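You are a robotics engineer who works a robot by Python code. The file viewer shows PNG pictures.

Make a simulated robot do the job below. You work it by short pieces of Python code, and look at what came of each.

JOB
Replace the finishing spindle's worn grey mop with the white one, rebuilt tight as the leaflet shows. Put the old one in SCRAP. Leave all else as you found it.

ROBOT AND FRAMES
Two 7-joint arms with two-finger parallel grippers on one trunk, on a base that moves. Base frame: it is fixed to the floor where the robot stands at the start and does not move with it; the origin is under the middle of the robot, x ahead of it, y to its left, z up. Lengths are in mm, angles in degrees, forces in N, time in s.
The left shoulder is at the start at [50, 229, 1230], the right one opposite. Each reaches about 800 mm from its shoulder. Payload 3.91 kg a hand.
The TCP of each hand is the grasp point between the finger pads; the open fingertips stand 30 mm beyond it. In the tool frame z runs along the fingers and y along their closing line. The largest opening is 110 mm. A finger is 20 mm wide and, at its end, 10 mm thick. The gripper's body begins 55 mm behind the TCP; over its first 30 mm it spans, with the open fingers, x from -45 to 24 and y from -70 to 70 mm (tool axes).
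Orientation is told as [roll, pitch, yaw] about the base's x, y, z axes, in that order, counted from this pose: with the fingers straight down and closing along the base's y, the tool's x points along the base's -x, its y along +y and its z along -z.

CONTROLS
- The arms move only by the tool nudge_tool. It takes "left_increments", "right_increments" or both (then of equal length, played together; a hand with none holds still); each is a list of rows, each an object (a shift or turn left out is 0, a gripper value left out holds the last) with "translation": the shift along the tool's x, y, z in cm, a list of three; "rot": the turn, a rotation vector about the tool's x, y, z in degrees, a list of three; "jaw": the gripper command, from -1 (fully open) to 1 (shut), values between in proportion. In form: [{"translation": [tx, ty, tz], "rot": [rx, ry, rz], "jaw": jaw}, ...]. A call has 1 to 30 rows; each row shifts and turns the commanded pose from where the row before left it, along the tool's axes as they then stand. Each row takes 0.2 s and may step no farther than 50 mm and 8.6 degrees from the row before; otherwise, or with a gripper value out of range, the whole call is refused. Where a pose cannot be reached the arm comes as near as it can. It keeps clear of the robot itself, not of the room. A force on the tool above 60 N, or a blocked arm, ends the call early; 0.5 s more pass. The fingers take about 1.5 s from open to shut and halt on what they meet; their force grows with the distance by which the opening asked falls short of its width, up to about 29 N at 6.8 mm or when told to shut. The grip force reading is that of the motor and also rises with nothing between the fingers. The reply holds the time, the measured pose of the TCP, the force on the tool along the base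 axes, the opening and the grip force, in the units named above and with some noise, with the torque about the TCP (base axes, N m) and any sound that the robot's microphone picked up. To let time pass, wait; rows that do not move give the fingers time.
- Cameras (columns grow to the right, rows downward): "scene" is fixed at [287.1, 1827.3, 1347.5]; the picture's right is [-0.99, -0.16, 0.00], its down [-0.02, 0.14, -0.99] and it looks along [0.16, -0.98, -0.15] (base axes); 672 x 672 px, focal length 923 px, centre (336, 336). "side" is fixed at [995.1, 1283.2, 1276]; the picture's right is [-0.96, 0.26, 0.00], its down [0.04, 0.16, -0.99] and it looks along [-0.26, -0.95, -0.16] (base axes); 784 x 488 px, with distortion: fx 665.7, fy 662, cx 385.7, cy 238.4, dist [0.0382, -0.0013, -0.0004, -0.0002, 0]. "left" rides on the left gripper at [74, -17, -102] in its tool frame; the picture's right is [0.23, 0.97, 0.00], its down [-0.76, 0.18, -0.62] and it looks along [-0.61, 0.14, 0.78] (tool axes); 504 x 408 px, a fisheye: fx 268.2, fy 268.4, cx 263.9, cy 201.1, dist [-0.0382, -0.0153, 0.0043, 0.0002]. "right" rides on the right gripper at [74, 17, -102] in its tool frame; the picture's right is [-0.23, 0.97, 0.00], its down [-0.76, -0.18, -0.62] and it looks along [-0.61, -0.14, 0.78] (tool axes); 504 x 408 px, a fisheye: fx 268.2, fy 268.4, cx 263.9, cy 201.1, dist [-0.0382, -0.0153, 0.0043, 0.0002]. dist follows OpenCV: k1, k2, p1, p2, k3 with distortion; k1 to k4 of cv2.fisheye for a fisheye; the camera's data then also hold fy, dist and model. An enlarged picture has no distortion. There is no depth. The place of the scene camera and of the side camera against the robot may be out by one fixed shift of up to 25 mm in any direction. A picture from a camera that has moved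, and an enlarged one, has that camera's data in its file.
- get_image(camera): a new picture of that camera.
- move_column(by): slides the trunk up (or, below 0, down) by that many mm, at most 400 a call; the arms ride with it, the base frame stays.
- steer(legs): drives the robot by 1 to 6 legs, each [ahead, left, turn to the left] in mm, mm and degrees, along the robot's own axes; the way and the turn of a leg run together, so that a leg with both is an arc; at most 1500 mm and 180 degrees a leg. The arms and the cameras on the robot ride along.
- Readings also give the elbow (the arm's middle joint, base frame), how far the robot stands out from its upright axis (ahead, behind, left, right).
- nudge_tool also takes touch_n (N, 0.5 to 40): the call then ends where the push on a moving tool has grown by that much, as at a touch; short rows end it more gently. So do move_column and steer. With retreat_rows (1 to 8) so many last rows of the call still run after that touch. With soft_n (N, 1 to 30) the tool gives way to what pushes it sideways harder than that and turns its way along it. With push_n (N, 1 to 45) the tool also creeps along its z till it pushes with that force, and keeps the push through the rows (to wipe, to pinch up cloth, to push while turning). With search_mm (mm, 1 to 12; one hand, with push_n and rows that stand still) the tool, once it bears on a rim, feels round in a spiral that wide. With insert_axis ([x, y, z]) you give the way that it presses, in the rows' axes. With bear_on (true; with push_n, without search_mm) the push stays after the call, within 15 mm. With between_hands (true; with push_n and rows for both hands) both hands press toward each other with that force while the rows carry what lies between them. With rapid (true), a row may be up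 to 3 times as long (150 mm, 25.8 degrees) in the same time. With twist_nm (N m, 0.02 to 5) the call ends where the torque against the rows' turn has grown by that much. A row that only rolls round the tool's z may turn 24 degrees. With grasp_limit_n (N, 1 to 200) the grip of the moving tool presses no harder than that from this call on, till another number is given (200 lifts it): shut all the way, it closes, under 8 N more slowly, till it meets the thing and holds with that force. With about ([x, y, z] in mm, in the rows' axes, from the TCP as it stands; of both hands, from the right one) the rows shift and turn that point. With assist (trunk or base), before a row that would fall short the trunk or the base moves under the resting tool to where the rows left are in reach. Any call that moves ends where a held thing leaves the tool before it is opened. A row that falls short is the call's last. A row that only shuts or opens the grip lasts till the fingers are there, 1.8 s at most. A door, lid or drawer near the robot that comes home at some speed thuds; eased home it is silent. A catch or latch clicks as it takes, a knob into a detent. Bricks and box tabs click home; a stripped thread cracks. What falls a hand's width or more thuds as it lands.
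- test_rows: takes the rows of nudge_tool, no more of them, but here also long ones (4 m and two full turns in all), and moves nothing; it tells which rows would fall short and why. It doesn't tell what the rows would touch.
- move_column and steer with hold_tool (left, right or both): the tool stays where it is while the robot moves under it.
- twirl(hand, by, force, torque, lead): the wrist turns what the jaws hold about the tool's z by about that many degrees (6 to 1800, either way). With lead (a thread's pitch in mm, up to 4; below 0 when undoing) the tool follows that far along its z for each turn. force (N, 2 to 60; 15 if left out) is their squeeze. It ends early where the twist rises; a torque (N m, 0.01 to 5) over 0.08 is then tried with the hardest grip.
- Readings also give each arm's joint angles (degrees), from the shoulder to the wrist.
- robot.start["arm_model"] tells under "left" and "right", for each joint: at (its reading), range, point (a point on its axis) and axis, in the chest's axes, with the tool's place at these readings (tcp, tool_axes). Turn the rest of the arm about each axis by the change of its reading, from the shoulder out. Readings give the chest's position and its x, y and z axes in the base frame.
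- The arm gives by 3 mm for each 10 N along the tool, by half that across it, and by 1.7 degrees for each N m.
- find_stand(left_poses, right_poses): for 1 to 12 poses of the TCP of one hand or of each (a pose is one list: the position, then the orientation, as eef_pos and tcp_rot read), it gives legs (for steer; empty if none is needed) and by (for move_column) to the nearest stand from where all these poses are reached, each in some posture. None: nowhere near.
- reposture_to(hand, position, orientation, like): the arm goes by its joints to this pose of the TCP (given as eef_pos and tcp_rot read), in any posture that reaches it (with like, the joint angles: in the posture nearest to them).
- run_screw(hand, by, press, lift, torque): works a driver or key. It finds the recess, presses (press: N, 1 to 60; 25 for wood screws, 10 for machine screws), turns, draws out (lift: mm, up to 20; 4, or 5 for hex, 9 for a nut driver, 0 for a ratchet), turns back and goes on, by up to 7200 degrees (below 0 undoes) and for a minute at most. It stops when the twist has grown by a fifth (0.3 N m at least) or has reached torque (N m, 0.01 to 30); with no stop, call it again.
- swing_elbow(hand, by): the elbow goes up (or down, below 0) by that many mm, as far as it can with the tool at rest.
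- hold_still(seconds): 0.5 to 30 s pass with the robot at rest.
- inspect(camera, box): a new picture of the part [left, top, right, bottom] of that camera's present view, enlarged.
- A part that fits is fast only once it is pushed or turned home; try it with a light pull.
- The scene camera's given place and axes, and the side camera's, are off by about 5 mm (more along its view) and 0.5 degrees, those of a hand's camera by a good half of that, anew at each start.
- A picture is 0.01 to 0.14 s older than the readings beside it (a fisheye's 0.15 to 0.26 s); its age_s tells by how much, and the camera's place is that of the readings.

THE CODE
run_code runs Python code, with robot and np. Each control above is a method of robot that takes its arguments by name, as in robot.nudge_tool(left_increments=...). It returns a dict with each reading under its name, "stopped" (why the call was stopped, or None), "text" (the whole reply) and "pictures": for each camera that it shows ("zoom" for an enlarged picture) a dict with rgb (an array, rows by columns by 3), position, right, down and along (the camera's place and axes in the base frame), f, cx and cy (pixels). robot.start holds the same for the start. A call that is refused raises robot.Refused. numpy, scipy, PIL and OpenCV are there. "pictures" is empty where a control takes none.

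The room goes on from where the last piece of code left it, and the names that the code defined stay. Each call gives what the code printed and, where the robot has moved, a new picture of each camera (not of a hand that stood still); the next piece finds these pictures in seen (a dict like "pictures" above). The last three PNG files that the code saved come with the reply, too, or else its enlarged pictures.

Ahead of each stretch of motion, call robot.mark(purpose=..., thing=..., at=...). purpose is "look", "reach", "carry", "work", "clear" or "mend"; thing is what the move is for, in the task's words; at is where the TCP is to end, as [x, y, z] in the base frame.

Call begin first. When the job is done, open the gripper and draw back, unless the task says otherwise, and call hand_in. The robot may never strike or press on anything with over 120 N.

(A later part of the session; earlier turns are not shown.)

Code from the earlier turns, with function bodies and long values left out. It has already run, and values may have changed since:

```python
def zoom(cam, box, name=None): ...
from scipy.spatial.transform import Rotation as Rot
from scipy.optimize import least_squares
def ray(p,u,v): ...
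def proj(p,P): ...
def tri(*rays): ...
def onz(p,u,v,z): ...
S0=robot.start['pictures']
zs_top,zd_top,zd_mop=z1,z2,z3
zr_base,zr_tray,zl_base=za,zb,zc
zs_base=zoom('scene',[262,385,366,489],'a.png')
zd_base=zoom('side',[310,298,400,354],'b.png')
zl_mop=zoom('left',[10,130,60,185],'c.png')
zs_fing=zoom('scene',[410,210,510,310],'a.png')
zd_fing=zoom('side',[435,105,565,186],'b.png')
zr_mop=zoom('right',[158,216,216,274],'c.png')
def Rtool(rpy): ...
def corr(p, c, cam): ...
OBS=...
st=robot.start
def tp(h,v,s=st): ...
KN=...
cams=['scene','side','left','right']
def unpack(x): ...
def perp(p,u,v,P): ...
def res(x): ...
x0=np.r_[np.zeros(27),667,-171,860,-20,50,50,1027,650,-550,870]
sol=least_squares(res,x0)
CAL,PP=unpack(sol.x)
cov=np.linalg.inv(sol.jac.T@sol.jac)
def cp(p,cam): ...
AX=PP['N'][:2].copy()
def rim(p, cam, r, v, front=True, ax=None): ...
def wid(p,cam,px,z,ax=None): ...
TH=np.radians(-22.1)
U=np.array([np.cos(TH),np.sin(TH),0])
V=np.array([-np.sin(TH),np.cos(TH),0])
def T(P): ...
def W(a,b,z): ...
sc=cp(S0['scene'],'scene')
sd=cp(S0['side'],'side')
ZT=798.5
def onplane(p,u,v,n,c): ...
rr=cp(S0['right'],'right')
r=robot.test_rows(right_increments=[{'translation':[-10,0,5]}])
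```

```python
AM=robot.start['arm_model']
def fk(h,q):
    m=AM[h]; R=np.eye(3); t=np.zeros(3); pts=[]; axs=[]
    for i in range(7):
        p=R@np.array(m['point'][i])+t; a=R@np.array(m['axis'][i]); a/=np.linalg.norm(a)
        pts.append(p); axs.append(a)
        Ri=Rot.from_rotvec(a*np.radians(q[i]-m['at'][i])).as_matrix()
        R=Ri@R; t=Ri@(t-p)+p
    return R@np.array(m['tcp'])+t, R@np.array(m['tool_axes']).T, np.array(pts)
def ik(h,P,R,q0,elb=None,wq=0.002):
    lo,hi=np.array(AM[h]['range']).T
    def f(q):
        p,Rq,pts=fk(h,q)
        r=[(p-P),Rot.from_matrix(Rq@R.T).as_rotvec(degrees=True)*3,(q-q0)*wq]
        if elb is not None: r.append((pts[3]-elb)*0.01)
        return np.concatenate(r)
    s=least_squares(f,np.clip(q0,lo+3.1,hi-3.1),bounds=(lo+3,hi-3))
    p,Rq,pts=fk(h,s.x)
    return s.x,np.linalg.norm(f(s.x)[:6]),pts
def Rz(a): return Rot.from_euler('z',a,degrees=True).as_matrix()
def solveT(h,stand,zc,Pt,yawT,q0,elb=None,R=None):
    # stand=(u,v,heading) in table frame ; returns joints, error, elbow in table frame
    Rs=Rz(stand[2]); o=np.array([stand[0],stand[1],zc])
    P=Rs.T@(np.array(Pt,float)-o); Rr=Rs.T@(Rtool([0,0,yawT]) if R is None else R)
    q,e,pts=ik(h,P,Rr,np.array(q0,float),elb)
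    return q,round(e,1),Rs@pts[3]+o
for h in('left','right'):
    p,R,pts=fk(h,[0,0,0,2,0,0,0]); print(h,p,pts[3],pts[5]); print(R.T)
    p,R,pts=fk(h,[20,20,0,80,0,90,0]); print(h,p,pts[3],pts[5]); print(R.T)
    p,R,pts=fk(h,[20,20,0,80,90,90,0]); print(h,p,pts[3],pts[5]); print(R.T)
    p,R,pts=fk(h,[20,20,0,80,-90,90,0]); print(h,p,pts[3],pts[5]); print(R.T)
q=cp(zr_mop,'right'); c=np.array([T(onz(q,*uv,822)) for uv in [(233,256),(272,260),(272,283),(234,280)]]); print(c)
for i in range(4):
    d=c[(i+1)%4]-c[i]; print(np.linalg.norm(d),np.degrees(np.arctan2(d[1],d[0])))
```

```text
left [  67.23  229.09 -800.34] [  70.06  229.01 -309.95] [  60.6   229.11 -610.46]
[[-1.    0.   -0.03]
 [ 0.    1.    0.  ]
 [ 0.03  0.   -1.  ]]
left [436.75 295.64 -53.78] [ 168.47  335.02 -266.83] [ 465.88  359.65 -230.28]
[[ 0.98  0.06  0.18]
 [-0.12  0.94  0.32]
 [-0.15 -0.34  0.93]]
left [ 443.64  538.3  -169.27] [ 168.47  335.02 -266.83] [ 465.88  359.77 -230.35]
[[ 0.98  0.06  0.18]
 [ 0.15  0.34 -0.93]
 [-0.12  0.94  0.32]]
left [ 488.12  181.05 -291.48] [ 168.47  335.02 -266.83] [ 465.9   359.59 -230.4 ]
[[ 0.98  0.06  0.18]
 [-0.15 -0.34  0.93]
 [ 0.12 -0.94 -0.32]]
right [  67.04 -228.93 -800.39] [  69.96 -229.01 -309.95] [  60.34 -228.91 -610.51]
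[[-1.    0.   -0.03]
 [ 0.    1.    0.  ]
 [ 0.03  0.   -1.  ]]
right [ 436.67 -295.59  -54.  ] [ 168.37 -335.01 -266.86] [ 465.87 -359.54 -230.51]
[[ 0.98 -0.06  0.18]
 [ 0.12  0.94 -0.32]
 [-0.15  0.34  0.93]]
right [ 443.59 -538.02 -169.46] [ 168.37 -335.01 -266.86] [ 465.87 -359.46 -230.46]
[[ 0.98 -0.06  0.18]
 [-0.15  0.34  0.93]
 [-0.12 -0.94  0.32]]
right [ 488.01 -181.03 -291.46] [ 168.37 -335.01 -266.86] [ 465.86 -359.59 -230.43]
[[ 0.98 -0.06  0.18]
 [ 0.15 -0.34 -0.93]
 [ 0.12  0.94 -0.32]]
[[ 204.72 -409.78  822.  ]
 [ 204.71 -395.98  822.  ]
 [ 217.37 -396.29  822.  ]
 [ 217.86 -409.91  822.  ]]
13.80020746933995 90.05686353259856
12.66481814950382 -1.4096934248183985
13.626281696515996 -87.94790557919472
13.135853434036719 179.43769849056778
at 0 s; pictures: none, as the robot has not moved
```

```python
def scan(h,stand,zc,Pt,yawT,branch,show=True):
    sg=1 if h=='left' else -1
    out=[]
    for name,elb in [('down',[100,sg*260,-330]),('mid',[130,sg*450,-200]),('out',[150,sg*520,-20]),('up',[200,sg*330,200])]:
        best=None
        for j7 in(-120,0,120):
            q0=[40,40,-30,70,-100,90,j7] if branch>0 else [40,40,-30,70,60,-90,j7]
            q,e,E=solveT(h,stand,zc,Pt,yawT,q0,np.array(elb,float))
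            Rs=Rz(stand[2]); de=np.linalg.norm(Rs.T@(E-[stand[0],stand[1],zc])-elb)
            if np.sign(q[5])==branch and (best is None or e*100+de<best[0]): best=(e*100+de,q,e,E)
        if best: print('   ',name,np.round(best[1]),best[2],np.round(best[3]))
stand=(-440,40,0)
for br in(1,-1):
  for nm,c in [('spindle top',(0,0,1070)),('spindle low',(0,0,888)),('park',(-105,235,830))]:
    for h,sg in(('left',1),('right',-1)):
        print(br,nm,h); scan(h,stand,1230,np.array(c)+[0,sg*66,0],-90*sg,br)
```

```text
1 spindle top left
    down [  74.   15.  -64.   95. -105.  112.  164.] 0.1 [ -96.  330. 1152.]
    mid [  74.   15.  -64.   95. -105.  112.  164.] 0.0 [ -96.  330. 1152.]
    out [ 90.  19. -85.  95. -89.  95. 166.] 0.0 [ -91.  351. 1233.]
    up [ 128.    7. -132.   95.  -49.   58.  152.] 0.0 [-136.  289. 1408.]
1 spindle top right
    down [  72.   28.  -62.  103. -102.  112.  159.] 0.1 [-119. -320. 1151.]
    mid [  72.   28.  -62.  103. -102.  112.  159.] 0.0 [-119. -320. 1151.]
    out [ 89.  33. -84. 103. -89.  96. 160.] 0.0 [-119. -341. 1230.]
    up [ 133.   15. -141.  103.  -48.   54.  144.] 0.0 [-160. -259. 1427.]
1 spindle low left
    down [  34.    2.  -42.   88. -154.  112.  136.] 0.0 [-203.  267.  982.]
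    mid [  48.   12.  -62.   88. -133.  102.  151.] 0.0 [-157.  318. 1030.]
    out [  71.   17.  -93.   88. -108.   81.  163.] 0.0 [-105.  343. 1131.]
    up [ 107.   -2. -143.   88.  -61.   40.  159.] 0.0 [ -89.  245. 1303.]
1 spindle low right
    down [  32.   14.  -39.   96. -148.  112.  133.] 0.0 [-215. -252.  981.]
    mid [  44.   24.  -56.   96. -131.  102.  145.] 0.0 [-182. -300. 1028.]
    out [  71.   31.  -93.   96. -108.   79.  158.] 0.0 [-129. -331. 1140.]
    up [ 107.   12. -144.   96.  -72.   40.  158.] 0.0 [ -93. -242. 1304.]
1 park left
    down [  -3.   18.   -6.  116. -161.  110.  104.] 0.0 [-386.  364.  934.]
    mid [  13.   51.  -40.  116. -133.   90.  135.] 0.0 [-328.  502. 1034.]
    out [  68.   61. -107.  116. -118.   64.  154.] 0.0 [-237.  531. 1162.]
    up [  96.   49. -144.  116. -112.   45.  165.] 0.0 [-177.  495. 1238.]
1 park right
    down [  29.  -14.  -61.   77. -161.  102.  155.] 0.0 [-239.  -97.  975.]
    mid [  40.   -9.  -75.   77. -143.   96.  166.] 0.0 [-190. -119. 1003.]
    out [  44.   -9.  -79.   77. -138.   94.  169.] 0.1 [-175. -123. 1015.]
    up [  44.   -9.  -79.   77. -138.   94.  169.] 0.1 [-175. -123. 1015.]
-1 spindle top left
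    down [  74.   15.  -64.   95.   75. -112.  -16.] 0.1 [ -96.  330. 1152.]
    mid [  74.   15.  -64.   95.   75. -112.  -16.] 0.0 [ -96.  330. 1152.]
    out [ 90.  19. -85.  95.  91. -95. -14.] 0.0 [ -91.  352. 1233.]
    up [ 127.    7. -132.   95.  131.  -58.  -28.] 0.0 [-136.  290. 1408.]
-1 spindle top right
    down [  72.   28.  -62.  103.   78. -112.  -21.] 0.1 [-119. -320. 1151.]
    mid [  72.   28.  -62.  103.   78. -112.  -21.] 0.0 [-119. -320. 1152.]
    out [ 89.  33. -84. 103.  91. -96. -20.] 0.0 [-119. -341. 1230.]
    up [ 133.   15. -141.  103.  132.  -54.  -36.] 0.0 [-160. -259. 1426.]
-1 spindle low left
    down [  34.    2.  -42.   88.   26. -112.  -44.] 0.0 [-203.  266.  982.]
    mid [  48.   12.  -62.   88.   47. -102.  -29.] 0.0 [-157.  318. 1030.]
    out [ 71.  17. -93.  88.  72. -81. -17.] 0.0 [-105.  343. 1131.]
    up [ 106.   -2. -143.   88.  118.  -40.  -21.] 0.0 [ -89.  246. 1302.]
-1 spindle low right
    down [  32.   14.  -39.   96.   32. -112.  -47.] 0.0 [-215. -253.  981.]
    mid [  44.   24.  -56.   96.   49. -102.  -35.] 0.0 [-182. -300. 1028.]
    out [ 71.  31. -93.  96.  72. -79. -22.] 0.0 [-129. -331. 1140.]
    up [ 107.   12. -144.   96.  108.  -40.  -22.] 0.0 [ -93. -242. 1304.]
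-1 park left
    down [  -4.   12.   -1.  116.   12. -112.  -83.] 0.0 [-389.  331.  926.]
    mid [ 13.  51. -39. 116.  47. -90. -45.] 0.0 [-328.  502. 1034.]
    out [  68.   61. -107.  116.   62.  -64.  -26.] 0.0 [-237.  531. 1162.]
    up [  96.   49. -144.  116.   68.  -45.  -15.] 0.0 [-177.  495. 1238.]
-1 park right
    down [  24.  -17.  -55.   77.   10. -104.  -31.] 0.0 [-262.  -82.  968.]
    mid [ 40.  -9. -75.  77.  37. -96. -14.] 0.0 [-190. -119. 1003.]
    out [ 59.  -8. -96.  77.  60. -82.  -2.] 0.0 [-130. -126. 1072.]
    up [  87.  -20. -130.   77.   98.  -52.    5.] 0.0 [-105.  -69. 1204.]
at 0 s; pictures: none, as the robot has not moved
```

```python
stand=(-430,20,0)
def jpath(h,q0,q1,stand,zc):
    Rs=Rz(stand[2]); o=np.array([stand[0],stand[1],zc])
    a=fk(h,q0)[0]; b=fk(h,q1)[0]
    for s in np.linspace(0,1,9):
        p,R,pts=fk(h,np.array(q0)*(1-s)+np.array(q1)*s)
        t=np.clip((p-a)@(b-a)/((b-a)@(b-a)),0,1)
        print(round(s,2),np.round(Rs@p+o),'elb',np.round(Rs@pts[3]+o),'wr',np.round(Rs@pts[5]+o),'dev',round(np.linalg.norm(p-a-t*(b-a))),R[:,2])
qL,e,E=solveT('left',stand,1230,(-20,215,1080),-90,[80,20,-75,95,85,-100,-15],np.array([150,520,-60.]));print(qL,e,E)
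jpath('left',st['left_joint angles'],qL,stand,1230)
qR,e,E=solveT('right',stand,1230,(0,0,1100),112,[80,20,-75,95,85,-100,-15],np.array([150,-520,-20.]));print(qR,e,E)
jpath('right',st['right_joint angles'],qR,stand,1230)
def pose(u,v,z,yawT): return list(W(u,v,z))+[0,0,yawT-22.1]
print(robot.find_stand(left_poses=[pose(210,-338,832,-90)],right_poses=[pose(210,-468,832,90)])['text'])
print(robot.find_stand(left_poses=[pose(0,66,1070,-90),pose(0,66,888,-90),pose(15,271,830,-90),pose(-125,-94,830,-90)],right_poses=[pose(0,-66,1070,90),pose(0,-66,888,90),pose(15,139,830,90),pose(-125,-226,830,90)])['text'])
r=robot.get_image(camera='side'); print(r.keys()); print(r['text'])
```

```text
[  79.57   48.61  -69.74  114.49   88.79 -104.1   -25.49] 0.0 [-163.35  469.12 1197.15]
0.0 [ -81.   66. 1238.] elb [-101.  347. 1324.] wr [ -81.   66. 1428.] dev 0 [ 0.  0. -1.]
0.12 [-133.   -1. 1256.] elb [-102.  364. 1306.] wr [ -66.   85. 1412.] dev 87 [-0.35 -0.45 -0.82]
0.25 [-147.  -46. 1325.] elb [-105.  381. 1287.] wr [ -53.  104. 1393.] dev 157 [-0.5  -0.79 -0.36]
0.38 [ -97.  -57. 1397.] elb [-110.  397. 1270.] wr [ -42.  123. 1374.] dev 201 [-0.29 -0.95  0.12]
0.5 [   1.  -34. 1416.] elb [-117.  412. 1253.] wr [ -33.  142. 1354.] dev 219 [ 0.18 -0.93  0.33]
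0.62 [  92.   14. 1358.] elb [-126.  428. 1237.] wr [ -26.  161. 1333.] dev 216 [ 0.62 -0.77  0.13]
0.75 [ 124.   77. 1247.] elb [-137.  442. 1222.] wr [ -22.  179. 1312.] dev 197 [ 0.77 -0.54 -0.34]
0.88 [  78.  144. 1137.] elb [-149.  456. 1209.] wr [ -20.  197. 1291.] dev 119 [ 0.51 -0.28 -0.81]
1.0 [ -20.  215. 1080.] elb [-163.  469. 1197.] wr [ -20.  215. 1270.] dev 0 [ 0. -0. -1.]
[ 93.77  18.27 -83.73  96.05  94.37 -97.01 -33.77] 0.0 [ -80.28 -287.41 1251.95]
0.0 [-127. -304. 1177.] elb [-355. -499. 1338.] wr [-127. -305. 1367.] dev 0 [ 0.  0. -1.]
0.12 [ -94. -231. 1207.] elb [-367. -516. 1278.] wr [-120. -359. 1345.] dev 48 [ 0.13  0.67 -0.73]
0.25 [ -39. -207. 1287.] elb [-354. -518. 1218.] wr [-101. -385. 1311.] dev 142 [ 0.33  0.94 -0.13]
0.38 [  33. -231. 1341.] elb [-318. -507. 1169.] wr [ -69. -378. 1277.] dev 224 [0.54 0.77 0.34]
0.5 [ 116. -237. 1329.] elb [-264. -483. 1139.] wr [ -29. -336. 1255.] dev 270 [0.76 0.52 0.39]
0.62 [ 173. -176. 1266.] elb [-204. -446. 1134.] wr [   6. -266. 1252.] dev 267 [0.88 0.47 0.07]
0.75 [ 164.  -73. 1188.] elb [-147. -400. 1154.] wr [  24. -178. 1264.] dev 198 [ 0.73  0.55 -0.4 ]
0.88 [  90.   -1. 1124.] elb [-103. -346. 1196.] wr [  21.  -85. 1280.] dev 93 [ 0.36  0.44 -0.82]
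1.0 [  -0.   -0. 1100.] elb [ -80. -287. 1252.] wr [  -0.   -0. 1290.] dev 0 [ 0.  0. -1.]
legs: [[225.0, -300.0, 0.0], [0.0, 0.0, -30.0]]
by: -200.0
legs: [[225.0, 0.0, 0.0], [0.0, 0.0, -15.0]]
by: -100.0
dict_keys(['stopped', 'text', 'taken', 'pictures'])
taken
at 0 s; pictures: scene, side
```

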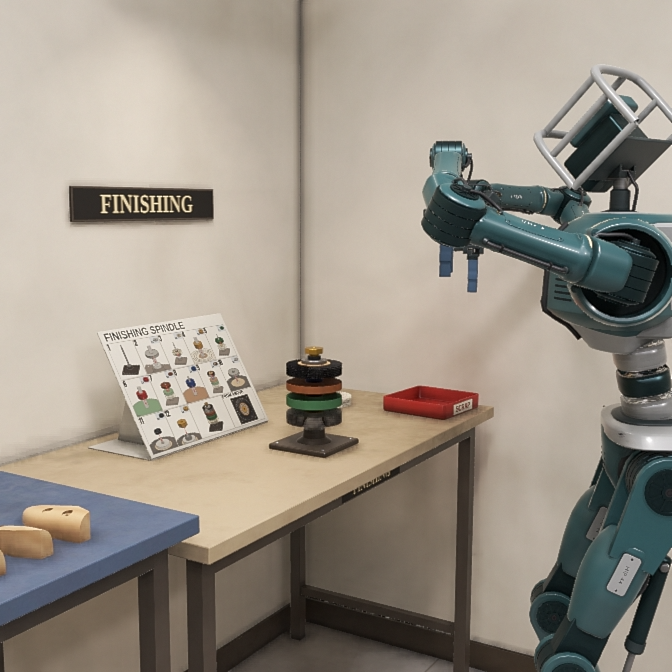

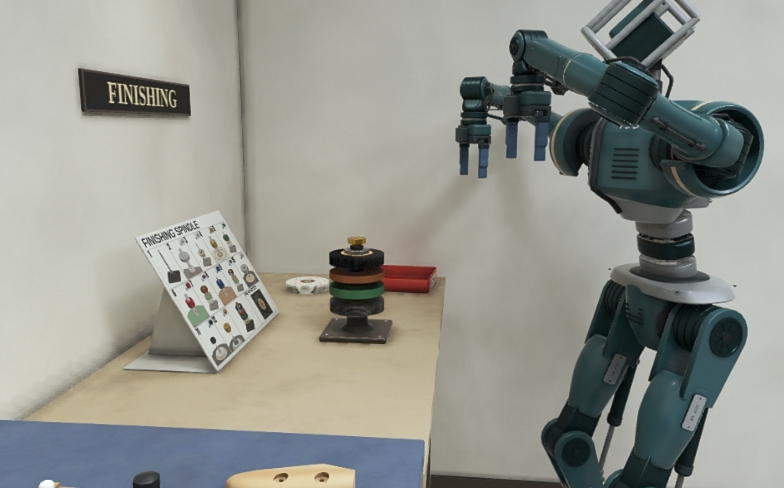

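```python
LAST=dict(robot.start)
def rep(r,full=False):
    global LAST
    if 'left_eef_pos' in r: LAST=r
    if full: print(r['text']); return
    print('t',r.get('time_s'),'stopped:',r['stopped'])
    for h in('left','right'):
        rot=np.array(r[h+'_tcp_rot']); 
        F=Rz(22.1)@np.array(r[h+'_wrist_force']); M=Rz(22.1)@np.array(r[h+'_moment'])
        print(' ',h[0],'T',T(r[h+'_eef_pos']),'rot',rot[:2],'yawT',round((rot[2]+22.1+180)%360-180,1),'F',F.round(1),'M',M,'w',r[h+'_gripper_width'],'g',r[h+'_grip_force'],'q',np.round(r[h+'_joint angles']).astype(int),'elb',np.round(T(r[h+'_elbow'])))
    known=('time_s','left_','right_','trunk','robot x','stands','chest','stopped','text','pictures')
    for k,v in r.items():
        if not k.startswith(known) or 'mean' in k: print('   ',k,':',v)
def standT(r=None):
    r=r or LAST; x,y,hd=r['robot x, y, heading']; t=T([x,y,0]); return (round(t[0],1),round(t[1],1),round(hd+22.1,2))
robot.mark(purpose='reach',thing='brass nut on the finishing spindle',at=list(W(0,0,1038)))
r=robot.steer(legs=[[253,50,-22.1]]); rep(r,True); print(standT())
```

```text
time_s: 2.2
left_eef_pos: [598.8, -92.7, 1238.8]
left_tcp_rot: [0.0, 0.0, -22.6]
left_wrist_force: [-0.5, 0.5, -1.3]
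left_moment: [0.0, 0.02, 0.0]
left_gripper_width: 109.8
left_grip_force: 0.0
left_joint angles: [107.4, 21.9, -71.5, 105.0, -66.8, 108.9, -90.4]
left_elbow: [687.1, 178.9, 1323.6]
right_eef_pos: [414.0, -416.6, 1176.3]
right_tcp_rot: [0.0, 0.0, -22.6]
right_wrist_force: [-0.3, -0.3, -0.3]
right_moment: [0.0, 0.01, 0.02]
right_gripper_width: 110.0
right_grip_force: 0.1
right_joint angles: [-3.7, 109.2, 24.8, 128.2, -62.1, 93.5, -136.0]
right_elbow: [126.9, -510.6, 1341.9]
trunk travel left (down, up): [-450.0, 53.0]
robot x, y, heading: [261.2, -4.0, -22.6]
stands out: [403.0, 295.0, 389.0, 591.0]
chest position: [259.7, -0.5, 1229.8]
chest axes: [[0.9236, -0.3834, -0.0003], [0.3834, 0.9236, 0.0], [0.0003, -0.0001, 1.0]]
(np.float64(-421.6), np.float64(14.6), -0.5)
at 2 s; pictures: scene, right, left, side
```

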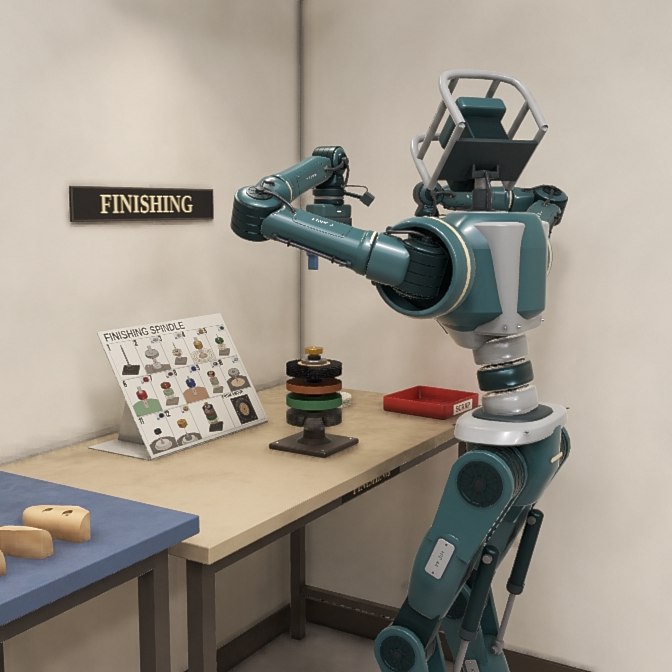

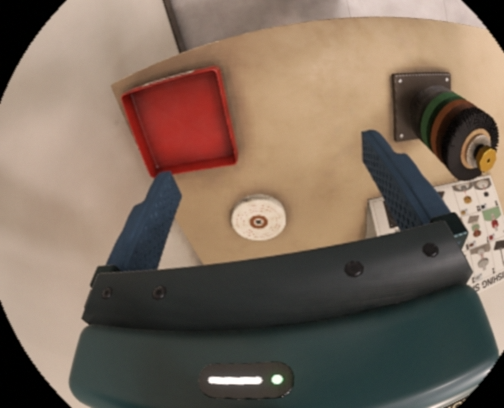

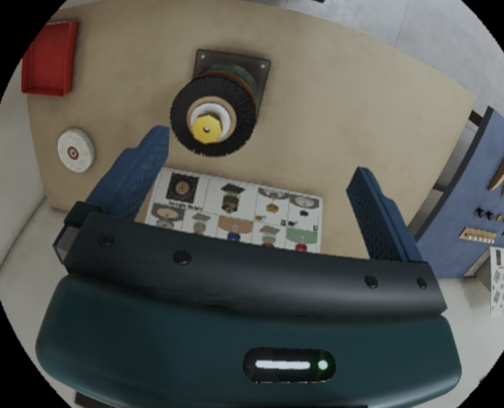

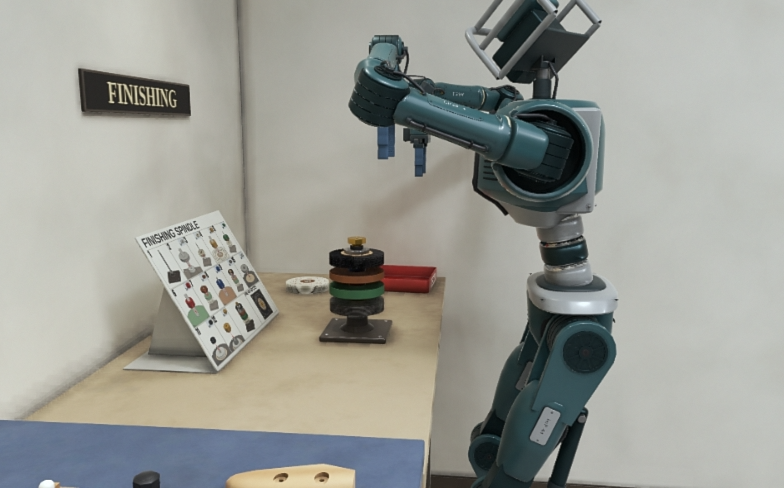

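```python
z2l=zoom('left',[160,40,280,160],'a.png')
z2r=zoom('right',[380,60,504,184],'b.png')
z2m=zoom('right',[228,188,288,248],'c.png')
for n in 'ABCDN':
    print(n,proj(cp(z2l,'left'),PP[n]),proj(cp(z2r,'right'),PP[n]))
print(proj(cp(z2m,'right'),PP['M']))
```

```text
A [[424.47 165.21]] [[191.06 215.73]]
B [[383.55 370.72]] [[156.58 333.3 ]]
C [[205.7  109.15]] [[ 61.48 247.82]]
D [[194.1  328.94]] [[ 47.54 356.4 ]]
N [[239.45 397.29]] [[292.37 379.15]]
[[256.09 275.26]]
at 2 s; pictures: a.png, b.png, c.png
```

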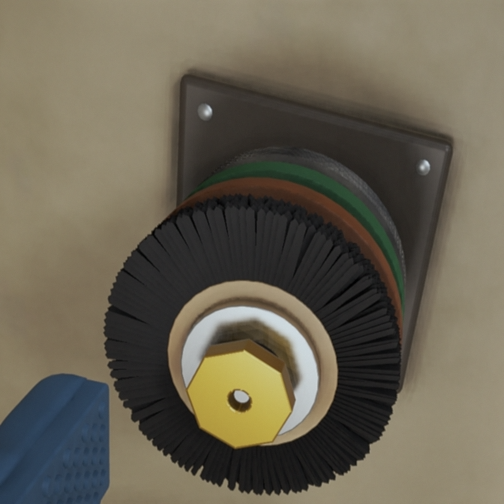

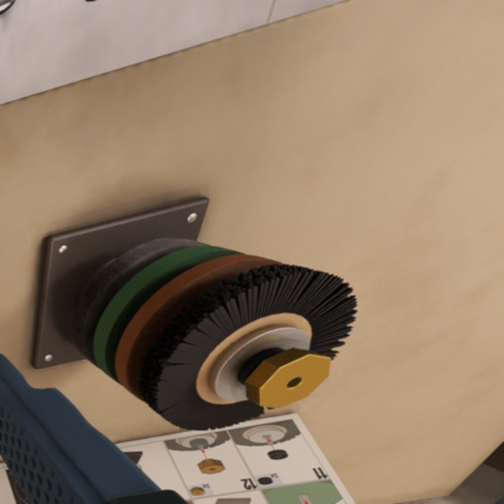

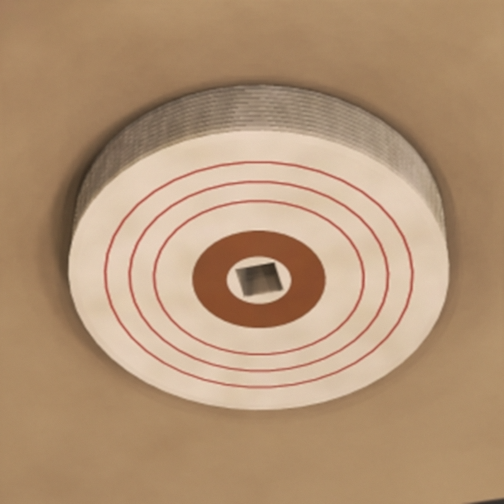

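```python
OBS+=[('left',z2l,'A',423.5,167),('left',z2l,'C',205,112),('left',z2l,'N',239.5,400),
('right',z2r,'A',192,217),('right',z2r,'C',62.5,248.5),('right',z2r,'D',48.5,358),('right',z2r,'N',294,382),('right',z2m,'M',259,279)]
sol=least_squares(res,sol.x); CAL,PP=unpack(sol.x); print(sol.cost,CAL); print({k:T(v) for k,v in PP.items()}, sol.x[30])
stand=standT()
N=T(PP['N'])
qL,e,E=solveT('left',stand,1230,(-10,215,1080),-90,[80,20,-75,95,85,-100,-15],np.array([150,520,-60.]));print(qL,e,E)
qR,e,E=solveT('right',stand,1230,(N[0],N[1],1085),112,[80,20,-75,95,85,-100,-15],np.array([150,-520,-20.]));print(qR,e,E)
robot.mark(purpose='reach',thing='black washer on the spindle (left hand ready beside it)',at=list(W(-10,215,1080)))
try:
    r=robot.reposture_to(hand='left',position=list(W(-10,215,1080)),orientation=[0,0,-112.1],like=[float(x) for x in qL]); rep(r)
except robot.Refused as ex: print('refused',ex)
```

```text
7.510126022600706 {'scene': array([-9.16,  0.57, -4.21,  0.15,  0.34, -0.18]), 'side': array([-6.86, -0.86, -3.76, -0.16,  0.46,  0.04]), 'left': array([-0.43,  0.82, -0.53, -0.13, -0.04, -0.14]), 'right': array([-0.9 , -1.83,  1.73,  0.22,  0.01, -0.19])}
{'A': array([-59.03,  59.65, 810.23]), 'B': array([ 61.87,  59.67, 810.23]), 'C': array([-59.01, -61.32, 810.23]), 'D': array([ 61.89, -61.3 , 810.23]), 'N': array([   1.43,   -0.83, 1023.12]), 'M': array([ 212.43, -404.63,  821.37])} -22.0905066665216
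[  78.95   50.03  -68.96  114.7    88.71 -104.3   -26.3 ] 0.0 [-156.8   466.85 1196.14]
[ 92.16  17.29 -84.44  97.03  92.81 -95.89 -32.51] 0.0 [ -72.71 -290.66 1243.32]
t 7.5 stopped: None
  l T [ -10.79  215.47 1080.5 ] rot [ 0.1 -0.3] yawT -90.1 F [-0.1 -0.9 -0.5] M [-0.01  0.01  0.03] w 109.8 g 0.0 q [  78   49  -69  114   88 -104  -27] elb [-158.  466. 1198.]
  r T [-124.72 -310.12 1176.4 ] rot [0. 0.] yawT -0.5 F [1.1 0.  0.8] M [-0.   -0.02  0.  ] w 110.0 g 0.1 q [  -4  109   24  129  -63   93 -136] elb [-352. -503. 1342.]
at 8 s; pictures: scene, left, side
```

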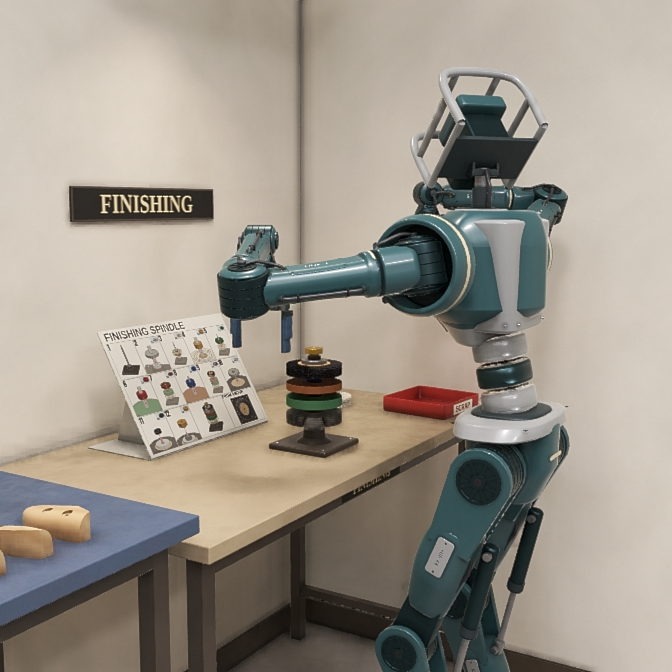

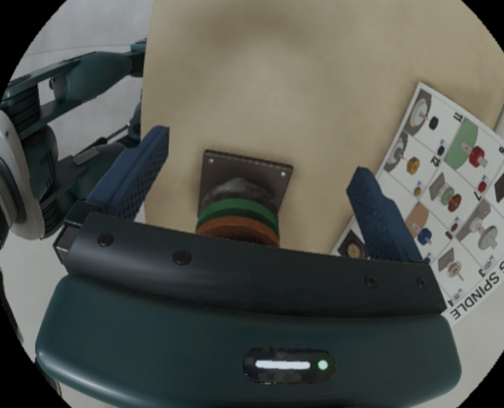

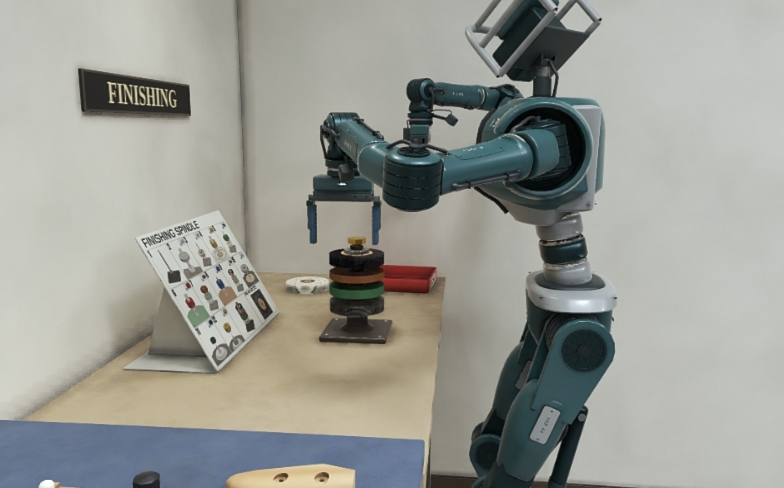

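```python
z3l=zoom('left',[190,140,310,260],'c.png'); st3=LAST
qR,e,E=solveT('right',stand,1230,(N[0],N[1],1105),112,[80,20,-75,95,85,-100,-15],np.array([150,-520,-20.]));print(qR,e,E)
robot.mark(purpose='reach',thing='brass nut on the finishing spindle',at=list(W(N[0],N[1],1038)))
try:
    r=robot.reposture_to(hand='right',position=list(W(N[0],N[1],1105)),orientation=[0,0,90],like=[float(x) for x in qR]); rep(r)
    z3r=zoom('right',[220,70,360,210],'a.png'); z3s=zoom('side',[300,170,430,280],'b.png')
except robot.Refused as ex: print('refused',ex)
```

```text
[ 94.45  17.08 -83.56  96.36  95.12 -97.2  -32.66] 0.0 [ -73.25 -289.58 1255.71]
t 12.4 stopped: None
  l T [ -10.51  215.04 1080.4 ] rot [ 0.1 -0.3] yawT -90.1 F [-1.1  0.3 -0.5] M [-0.04 -0.01 -0.02] w 109.8 g 0.0 q [  78   50  -69  114   88 -104  -27] elb [-157.  467. 1197.]
  r T [   2.48    0.46 1105.7 ] rot [ 0.2 -0.1] yawT 111.9 F [0.3 0.1 0.6] M [-0.    0.03  0.01] w 110.0 g 0.1 q [ 94  17 -84  96  95 -97 -33] elb [ -78. -286. 1257.]
at 12 s; pictures: scene, right, side, c.png, a.png, b.png
```

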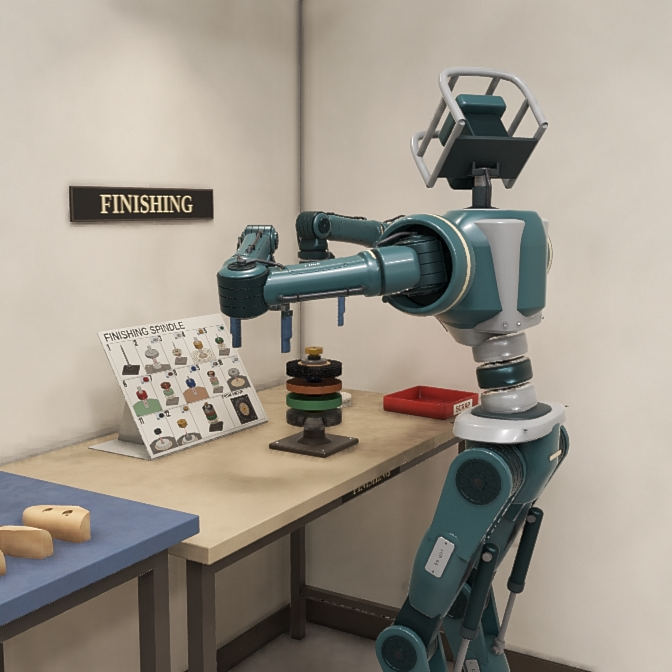

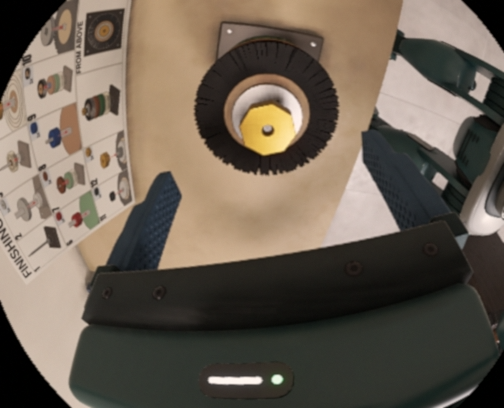

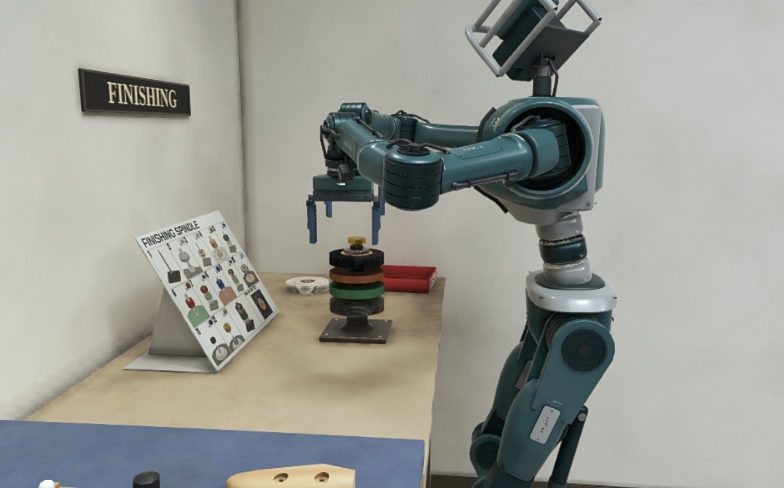

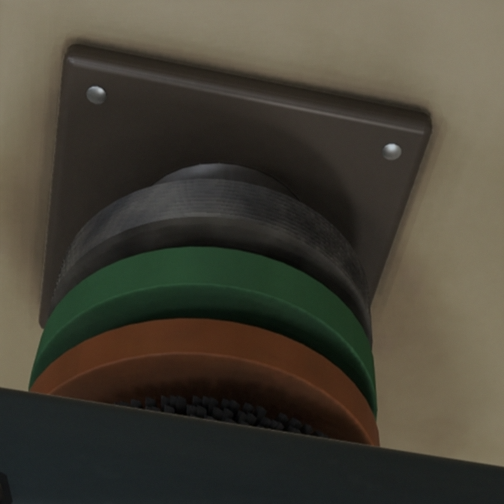

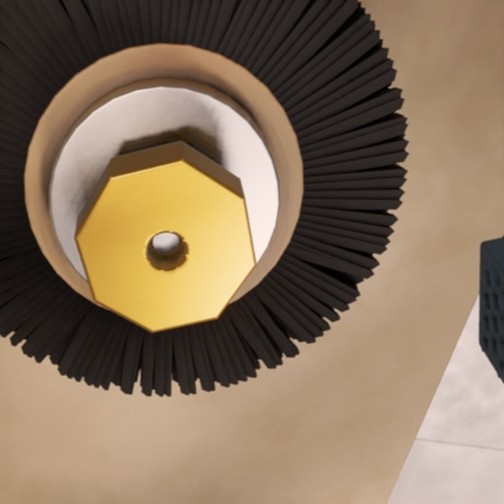

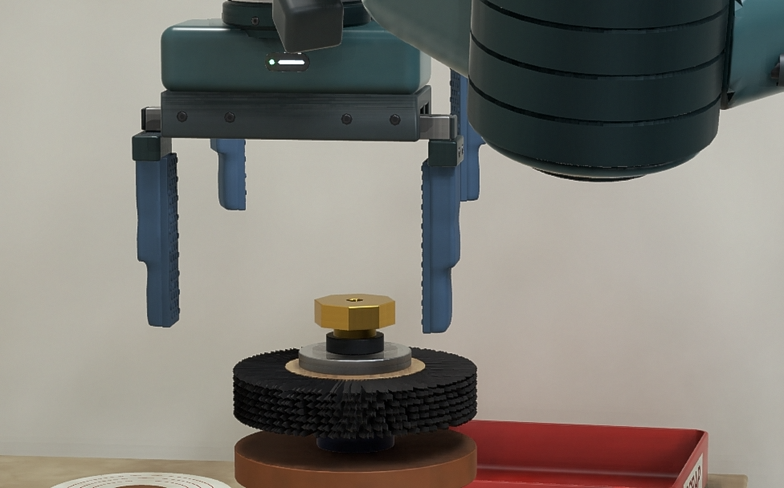

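```python
st4=LAST
z4a=zoom('right',[205,10,335,140],'a.png')
z4b=zoom('right',[140,160,200,220],'b.png')
z4c=zoom('right',[345,115,405,175],'c.png')
for n in 'CDN': print(n,proj(cp(z4a,'right'),PP[n]))
for x in(10,-10):
    print(x,proj(cp(z4b,'right'),tp('right',[x,-55,30],st4)),proj(cp(z4c,'right'),tp('right',[x,55,30],st4)))
print(proj(cp(z3r,'right'),PP['N']))
for n in 'AB': print(n,proj(cp(z3l,'left'),PP[n]))
for y in (55,-55): print(proj(cp(z3s,'side'),tp('left',[10,y,30],st4)))
q=cp(z3r,'right'); c=np.array([T(onz(q,*uv,1023.1)) for uv in [(110,176),(183,159),(243,197),(257,262),(219,317),(154,332),(96,301),(76,237)]]); m=c.mean(0); print(m)
print([ (round(np.linalg.norm(d),1), round(np.degrees(np.arctan2(d[1],d[0]))%45,1)) for d in c-m])
```

```text
C [[386.01 168.77]]
D [[116.62 116.59]]
N [[237.17 462.92]]
10 [[275.37  98.41]] [[122.42 174.84]]
-10 [[378.1  293.03]] [[120.45 385.72]]
[[162.6  234.22]]
A [[103.3  93. ]]
B [[396.86 151.19]]
[[178.09 320.05]]
[[425.25 325.53]]
[  -0.26    2.88 1023.1 ]
[(np.float64(21.2), np.float64(0.4)), (np.float64(20.9), np.float64(0.2)), (np.float64(20.8), np.float64(0.7)), (np.float64(21.1), np.float64(1.2)), (np.float64(21.2), np.float64(0.8)), (np.float64(21.3), np.float64(0.7)), (np.float64(21.2), np.float64(0.7)), (np.float64(21.1), np.float64(44.9))]
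at 12 s; pictures: a.png, b.png, c.png
```

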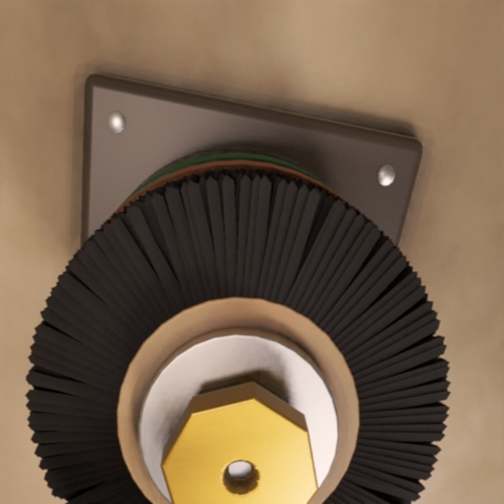

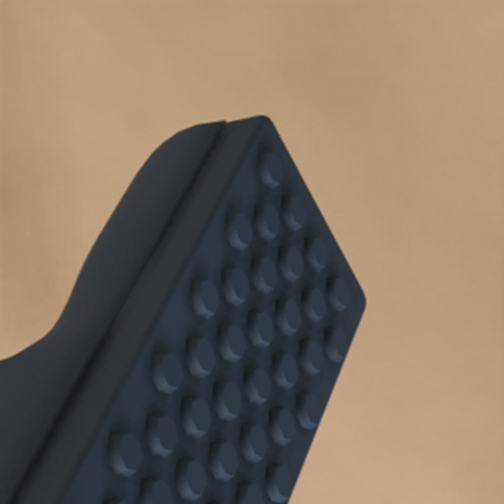

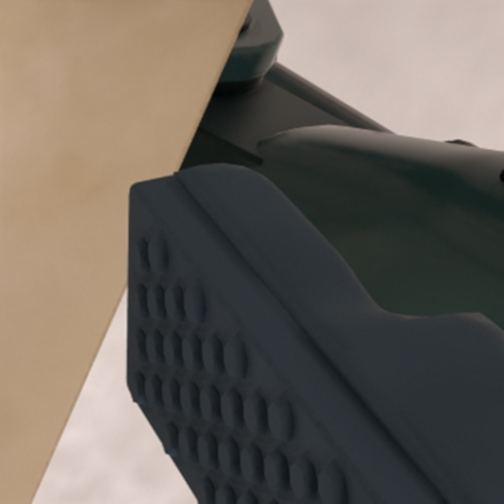

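```python
z4d=zoom('left',[128,112,188,172],'b.png')
z4e=zoom('left',[330,155,390,215],'c.png')
for x in(10,-10):
    print(x,proj(cp(z4d,'left'),tp('left',[x,-55.8,30],st4)),proj(cp(z4e,'left'),tp('left',[x,55.8,30],st4)))
print(z4d['position'],z3l['position'],z4a['position'],z3r['position'],seen['right']['position'],tp('right',[74,17,-102],st4))
```

```text
10 [[348.54 159.28]] [[218.23 109.15]]
-10 [[349.85 374.27]] [[115.12 303.23]]
[ 730.3  101.7 1181.8] [ 730.2  102.2 1181.9] [ 632.  -250.  1208.2] [ 632.  -250.  1208.2] [ 632.  -250.  1208.2] [ 631.9  -250.72 1207.63]
at 12 s; pictures: b.png, c.png
```

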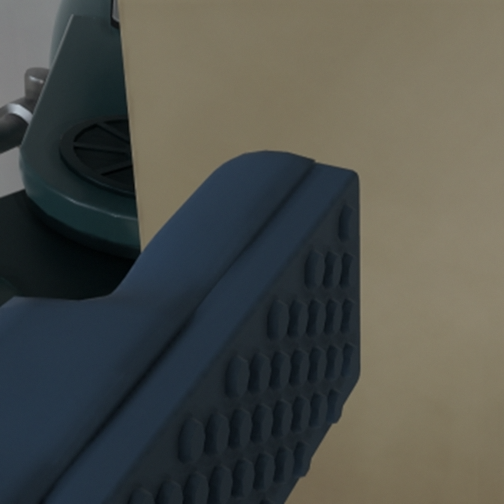

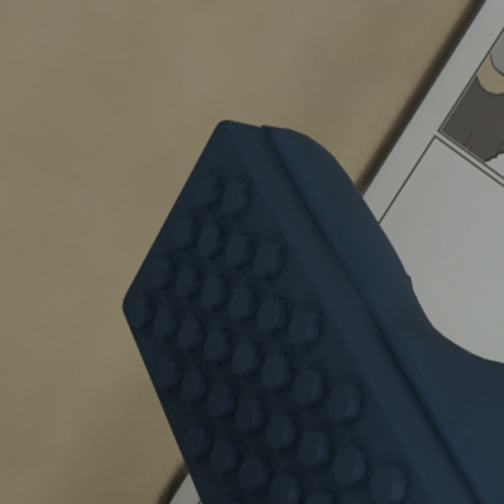

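```python
def camtool(p,h,s):
    R=Rtool(s[h+'_tcp_rot']); return R.T@(p['position']-np.array(s[h+'_eef_pos'])), R.T@np.array([p['right'],p['down'],p['along']]).T
np.set_printoptions(precision=4)
for h,p,s in[('right',S0['right'],st),('right',z4a,st4),('left',S0['left'],st),('left',z3l,st3),('left',z4d,st4)]:
    a,b=camtool(p,h,s); print(h,a,b.T.ravel())
np.set_printoptions(precision=2)
def mount(h):
    sg=1 if h=='right' else -1
    al=np.array([-0.6075,-0.1415*sg,0.7817]); al/=np.linalg.norm(al)
    ri=np.array([-0.1415*sg,0.6075,0]); ri/=np.linalg.norm(ri)
    return np.array([73.7,17.1*sg,-102.4]),np.array([ri,np.cross(al,ri),al]).T
def toolof(p,h):
    t,M=mount(h); C=np.array([p['right'],p['down'],p['along']]).T; U_,_,Vt=np.linalg.svd(C); R=U_@Vt@M.T
    return p['position']-R@t,R
def tpc(p,h,v):
    o,R=toolof(p,h); return o+R@np.array(v,float)
FING=[('right',z4b,[10,-55.8,30],265,113),('right',z4b,[-10,-55.8,30],368,302),('right',z4c,[10,55.8,30],129,184),('right',z4c,[-10,55.8,30],127,396),
('left',z4d,[10,-55.8,30],359,171),('left',z4d,[-10,-55.8,30],360,382),('left',z4e,[10,55.8,30],221,119),('left',z4e,[-10,55.8,30],121,307)]
KN0=list(KN)
KN=KN0+[(c,p,tpc(p,c,v),a,b) for c,p,v,a,b in FING]*4+[('side',z3s,tp('left',[0,60,30],st4),161,326),('side',z3s,tp('left',[0,-60,30],st4),435,332)]
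OBS+=[('right',z4a,'C',387,175),('right',z4a,'D',118,122),('right',z3r,'N',167,250),('right',z3r,'N',167,250),('left',z3l,'A',96,95),('left',z3l,'B',392,152)]
sol=least_squares(res,sol.x); CAL,PP=unpack(sol.x); print(sol.cost,CAL); print({k:T(v) for k,v in PP.items()}, sol.x[30])
rs=res(sol.x); n=len(OBS)
for o,e in zip(OBS,rs[:2*n].reshape(-1,2)): print(o[0],o[2],e,end='; ')
print(); print(rs[2*n:2*n+2*len(KN)].reshape(-1,2).T)
```

```text
right [  71.9278   16.0542 -102.9721] [-0.227   0.974   0.0016 -0.7617 -0.1765 -0.6234 -0.6068 -0.1427  0.7819]
right [  73.2792   16.9018 -102.5697] [-0.2279  0.9737 -0.0006 -0.762  -0.1788 -0.6224 -0.6061 -0.1414  0.7827]
left [  73.6711  -16.6286 -103.    ] [ 0.2284  0.9736  0.0012 -0.7606  0.1791 -0.6239 -0.6077  0.1416  0.7815]
left [  73.3744  -16.1581 -101.8139] [ 0.2271  0.9739 -0.0013 -0.764   0.1774 -0.6203 -0.6039  0.1419  0.7844]
left [  73.3744  -16.1581 -101.8139] [ 0.2261  0.9741 -0.0019 -0.7642  0.1763 -0.6206 -0.6042  0.1418  0.7842]
25.418282415288527 {'scene': array([-12.24,  -8.57,  -3.89,   0.15,   0.24,  -0.13]), 'side': array([-14.62,  -7.78,   1.46,  -0.35,   0.31,   0.12]), 'left': array([-0.09, -0.53, -1.02, -0.26,  0.01, -0.2 ]), 'right': array([-1.54, -2.74,  0.86,  0.12,  0.26, -0.15])}
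{'A': array([-60.49,  60.27, 813.11]), 'B': array([ 59.81,  60.47, 813.11]), 'C': array([-60.29, -60.17, 813.11]), 'D': array([ 60.02, -59.97, 813.11]), 'N': array([  -0.24,    0.15, 1025.04]), 'M': array([ 210.95, -402.17,  822.96])} -22.002146073979343
side B [-0.03  0.91]; side A [-0.09  0.25]; side C [ 0.53 -0.52]; side D [0.23 0.4 ]; scene B [-0.4   0.49]; scene A [ 0.42 -0.71]; scene C [0.55 0.21]; right C [-0.38  1.63]; right D [0.62 0.4 ]; left C [-0.45  0.55]; left A [-0.71  0.59]; side M [-0.12 -0.16]; left M [0.13 0.51]; right M [-0.13  0.33]; scene N [-0.45 -0.56]; side N [-1.16  0.14]; left A [ 0.75 -0.58]; left C [ 0.48 -1.27]; left N [0.01 0.05]; right A [ 0.4  -0.22]; right C [0.35 0.25]; right D [-0.28 -1.21]; right N [ 0.16 -0.38]; right M [-0.52 -1.03]; right C [-0.23 -0.09]; right D [-0.03  0.43]; right N [ 0.31 -1.04]; right N [ 0.31 -1.04]; left A [0.56 0.23]; left B [-0.38  0.76]; 
[[-0.48  0.14 -0.76 -0.03  0.09  0.68  0.19  0.14 -0.23 -0.37  0.18  0.13 -0.06 -0.36  0.19  0.14 -0.23 -0.37  0.18  0.13 -0.06 -0.36  0.19  0.14 -0.23 -0.37
   0.18  0.13 -0.06 -0.36  0.19  0.14 -0.23 -0.37  0.18  0.13 -0.06 -0.36  1.97 -0.23]
 [ 1.52  0.08  0.88  0.68 -0.15 -0.16 -0.1   0.17  0.35  0.02 -0.26 -0.19 -0.06  0.21 -0.1   0.17  0.35  0.02 -0.26 -0.19 -0.06  0.21 -0.1   0.17  0.35  0.02
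  -0.26 -0.19 -0.06  0.21 -0.1   0.17  0.35  0.02 -0.26 -0.19 -0.06  0.21 -1.93 -2.03]]
at 12 s; pictures: none, as the robot has not moved
```

```python
from scipy.spatial.transform import Slerp
def RT(yawT): return Rtool([0,0,yawT-22.1])
CMD={'left':(W(-10,215,1080),RT(-90)),'right':(W(N[0],N[1],1105),RT(112.1))}
def jawv(w): return float(np.clip(1-w/55,-1,1))
def sync(h,r=None):
    r=r or LAST; CMD[h]=(np.array(r[h+'_eef_pos'],float),Rtool(r[h+'_tcp_rot']))
def cmdT(h):
    P,R=CMD[h]; e=Rot.from_matrix(R@np.diag([-1,1,-1.])).as_euler('xyz',degrees=True); return T(P),round((e[2]+22.1+180)%360-180,2)
def curve(pts,rad=40):
    pts=[np.array(p,float) for p in pts]; out=[pts[0]]
    for i in range(1,len(pts)-1):
        a,b,c=pts[i-1],pts[i],pts[i+1]; la=np.linalg.norm(b-a); lc=np.linalg.norm(c-b)
        r_=rad[i-1] if hasattr(rad,'__len__') else rad
        ra=min(r_,la*(0.5 if i>1 else 1)); rc=min(r_,lc*(0.5 if i<len(pts)-2 else 1))
        p0=b+(a-b)*ra/max(la,1e-9); p2=b+(c-b)*rc/max(lc,1e-9)
        for s in np.linspace(0,1,15): out.append((1-s)**2*p0+2*s*(1-s)*b+s*s*p2)
    out.append(pts[-1]); out=np.array(out)
    L=np.r_[0,np.cumsum(np.linalg.norm(np.diff(out,axis=0),axis=1))]
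    return out,L
def ease(n,a=0.25,b=0.25):
    t=(np.arange(n)+.5)/n
    v=np.minimum(1,np.minimum(t/max(a,1e-6),(1-t)/max(b,1e-6))); v=np.sin(v*np.pi/2)
    return np.cumsum(v)/v.sum()
def plan(h,way,n,yaw=None,rad=40,turn=(0,1),a=0.25,b=0.25,R1=None):
    # way: table-frame points ; returns list of n poses
    P0,R0=CMD[h]; out,L=curve([P0]+[W(*p) for p in way],rad)
    s=ease(n,a,b)
    Ps=np.array([np.interp(s*L[-1],L,out[:,k]) for k in range(3)]).T
    R1=R1 if R1 is not None else (R0 if yaw is None else RT(yaw))
    rv=Rot.from_matrix(R0.T@R1).as_rotvec()
    f=np.clip((s-turn[0])/(turn[1]-turn[0]),0,1)
    return [(Ps[i],R0@Rot.from_rotvec(rv*f[i]).as_matrix()) for i in range(n)]
def torows(h,poses,jaws=None):
    P,R=CMD[h]; rows=[]
    for i,(P1,R1) in enumerate(poses):
        row={'translation':[float(x) for x in R.T@(P1-P)/10],'rot':[float(x) for x in Rot.from_matrix(R.T@R1).as_rotvec(degrees=True)]}
        if jaws and i in jaws: row['jaw']=jawv(jaws[i])
        rows.append(row); P,R=P1,R1
    return rows
def still(poses,k): return poses+[poses[-1]]*k
def here(h,k): return [CMD[h]]*k
def go(L=None,R=None,jl=None,jr=None,test=False,full=False,**kw):
    a={}
    if L: a['left_increments']=torows('left',L,jl)
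    if R: a['right_increments']=torows('right',R,jr)
    if test:
        r=robot.test_rows(**a); print('test:',r['text']); return r
    r=robot.nudge_tool(**a,**kw)
    if L: CMD['left']=L[-1]
    if R: CMD['right']=R[-1]
    rep(r,full); return r
N=T(PP['N'])
r=go(R=still(plan('right',[(N[0],N[1],1040)],7,yaw=112.6),2),jr={0:52},full=True); print(cmdT('right'),T(r['right_eef_pos']))
z5d=zoom('side',[320,205,400,275],'a.png'); z5s=zoom('scene',[280,310,350,380],'b.png'); z5r=zoom('right',[205,100,335,230],'c.png')
```

```text
time_s: 14.3
left_eef_pos: [717.6, 27.2, 1080.6]
left_tcp_rot: [0.1, -0.3, -112.2]
left_wrist_force: [0.1, 1.0, 0.4]
left_mean force: [0.18, -0.24, 0.25]
left_moment: [0.04, -0.01, -0.01]
left_gripper_width: 109.8
left_grip_force: 0.1
left_joint angles: [78.4, 49.5, -69.2, 114.1, 87.9, -103.7, -26.7]
left_elbow: [676.3, 315.9, 1196.9]
right_eef_pos: [647.1, -174.6, 1039.6]
right_tcp_rot: [0.2, -0.1, 90.3]
right_wrist_force: [0.1, -0.2, -0.6]
right_mean force: [0.01, -0.22, 0.01]
right_moment: [-0.02, 0.0, 0.01]
right_gripper_width: 51.7
right_grip_force: 0.0
right_joint angles: [87.8, 17.6, -88.3, 97.2, 88.2, -91.4, -33.3]
right_elbow: [468.1, -416.4, 1225.1]
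right joints allow a turn about the tool's z of: [200.0, -130.0]
trunk travel left (down, up): [-454.0, 49.0]
robot x, y, heading: [261.6, -4.1, -22.7]
stands out: [486.0, 295.0, 520.0, 356.0]
chest position: [258.8, -1.2, 1234.8]
chest axes: [[0.9235, -0.3836, 0.0], [0.3836, 0.9235, 0.0], [0.0, 0.0, 1.0]]
(array([  -0.24,    0.15, 1040.  ]), np.float64(112.6)) [   0.15    1.67 1039.6 ]
at 14 s; pictures: scene, right, side, a.png, b.png, c.png
```

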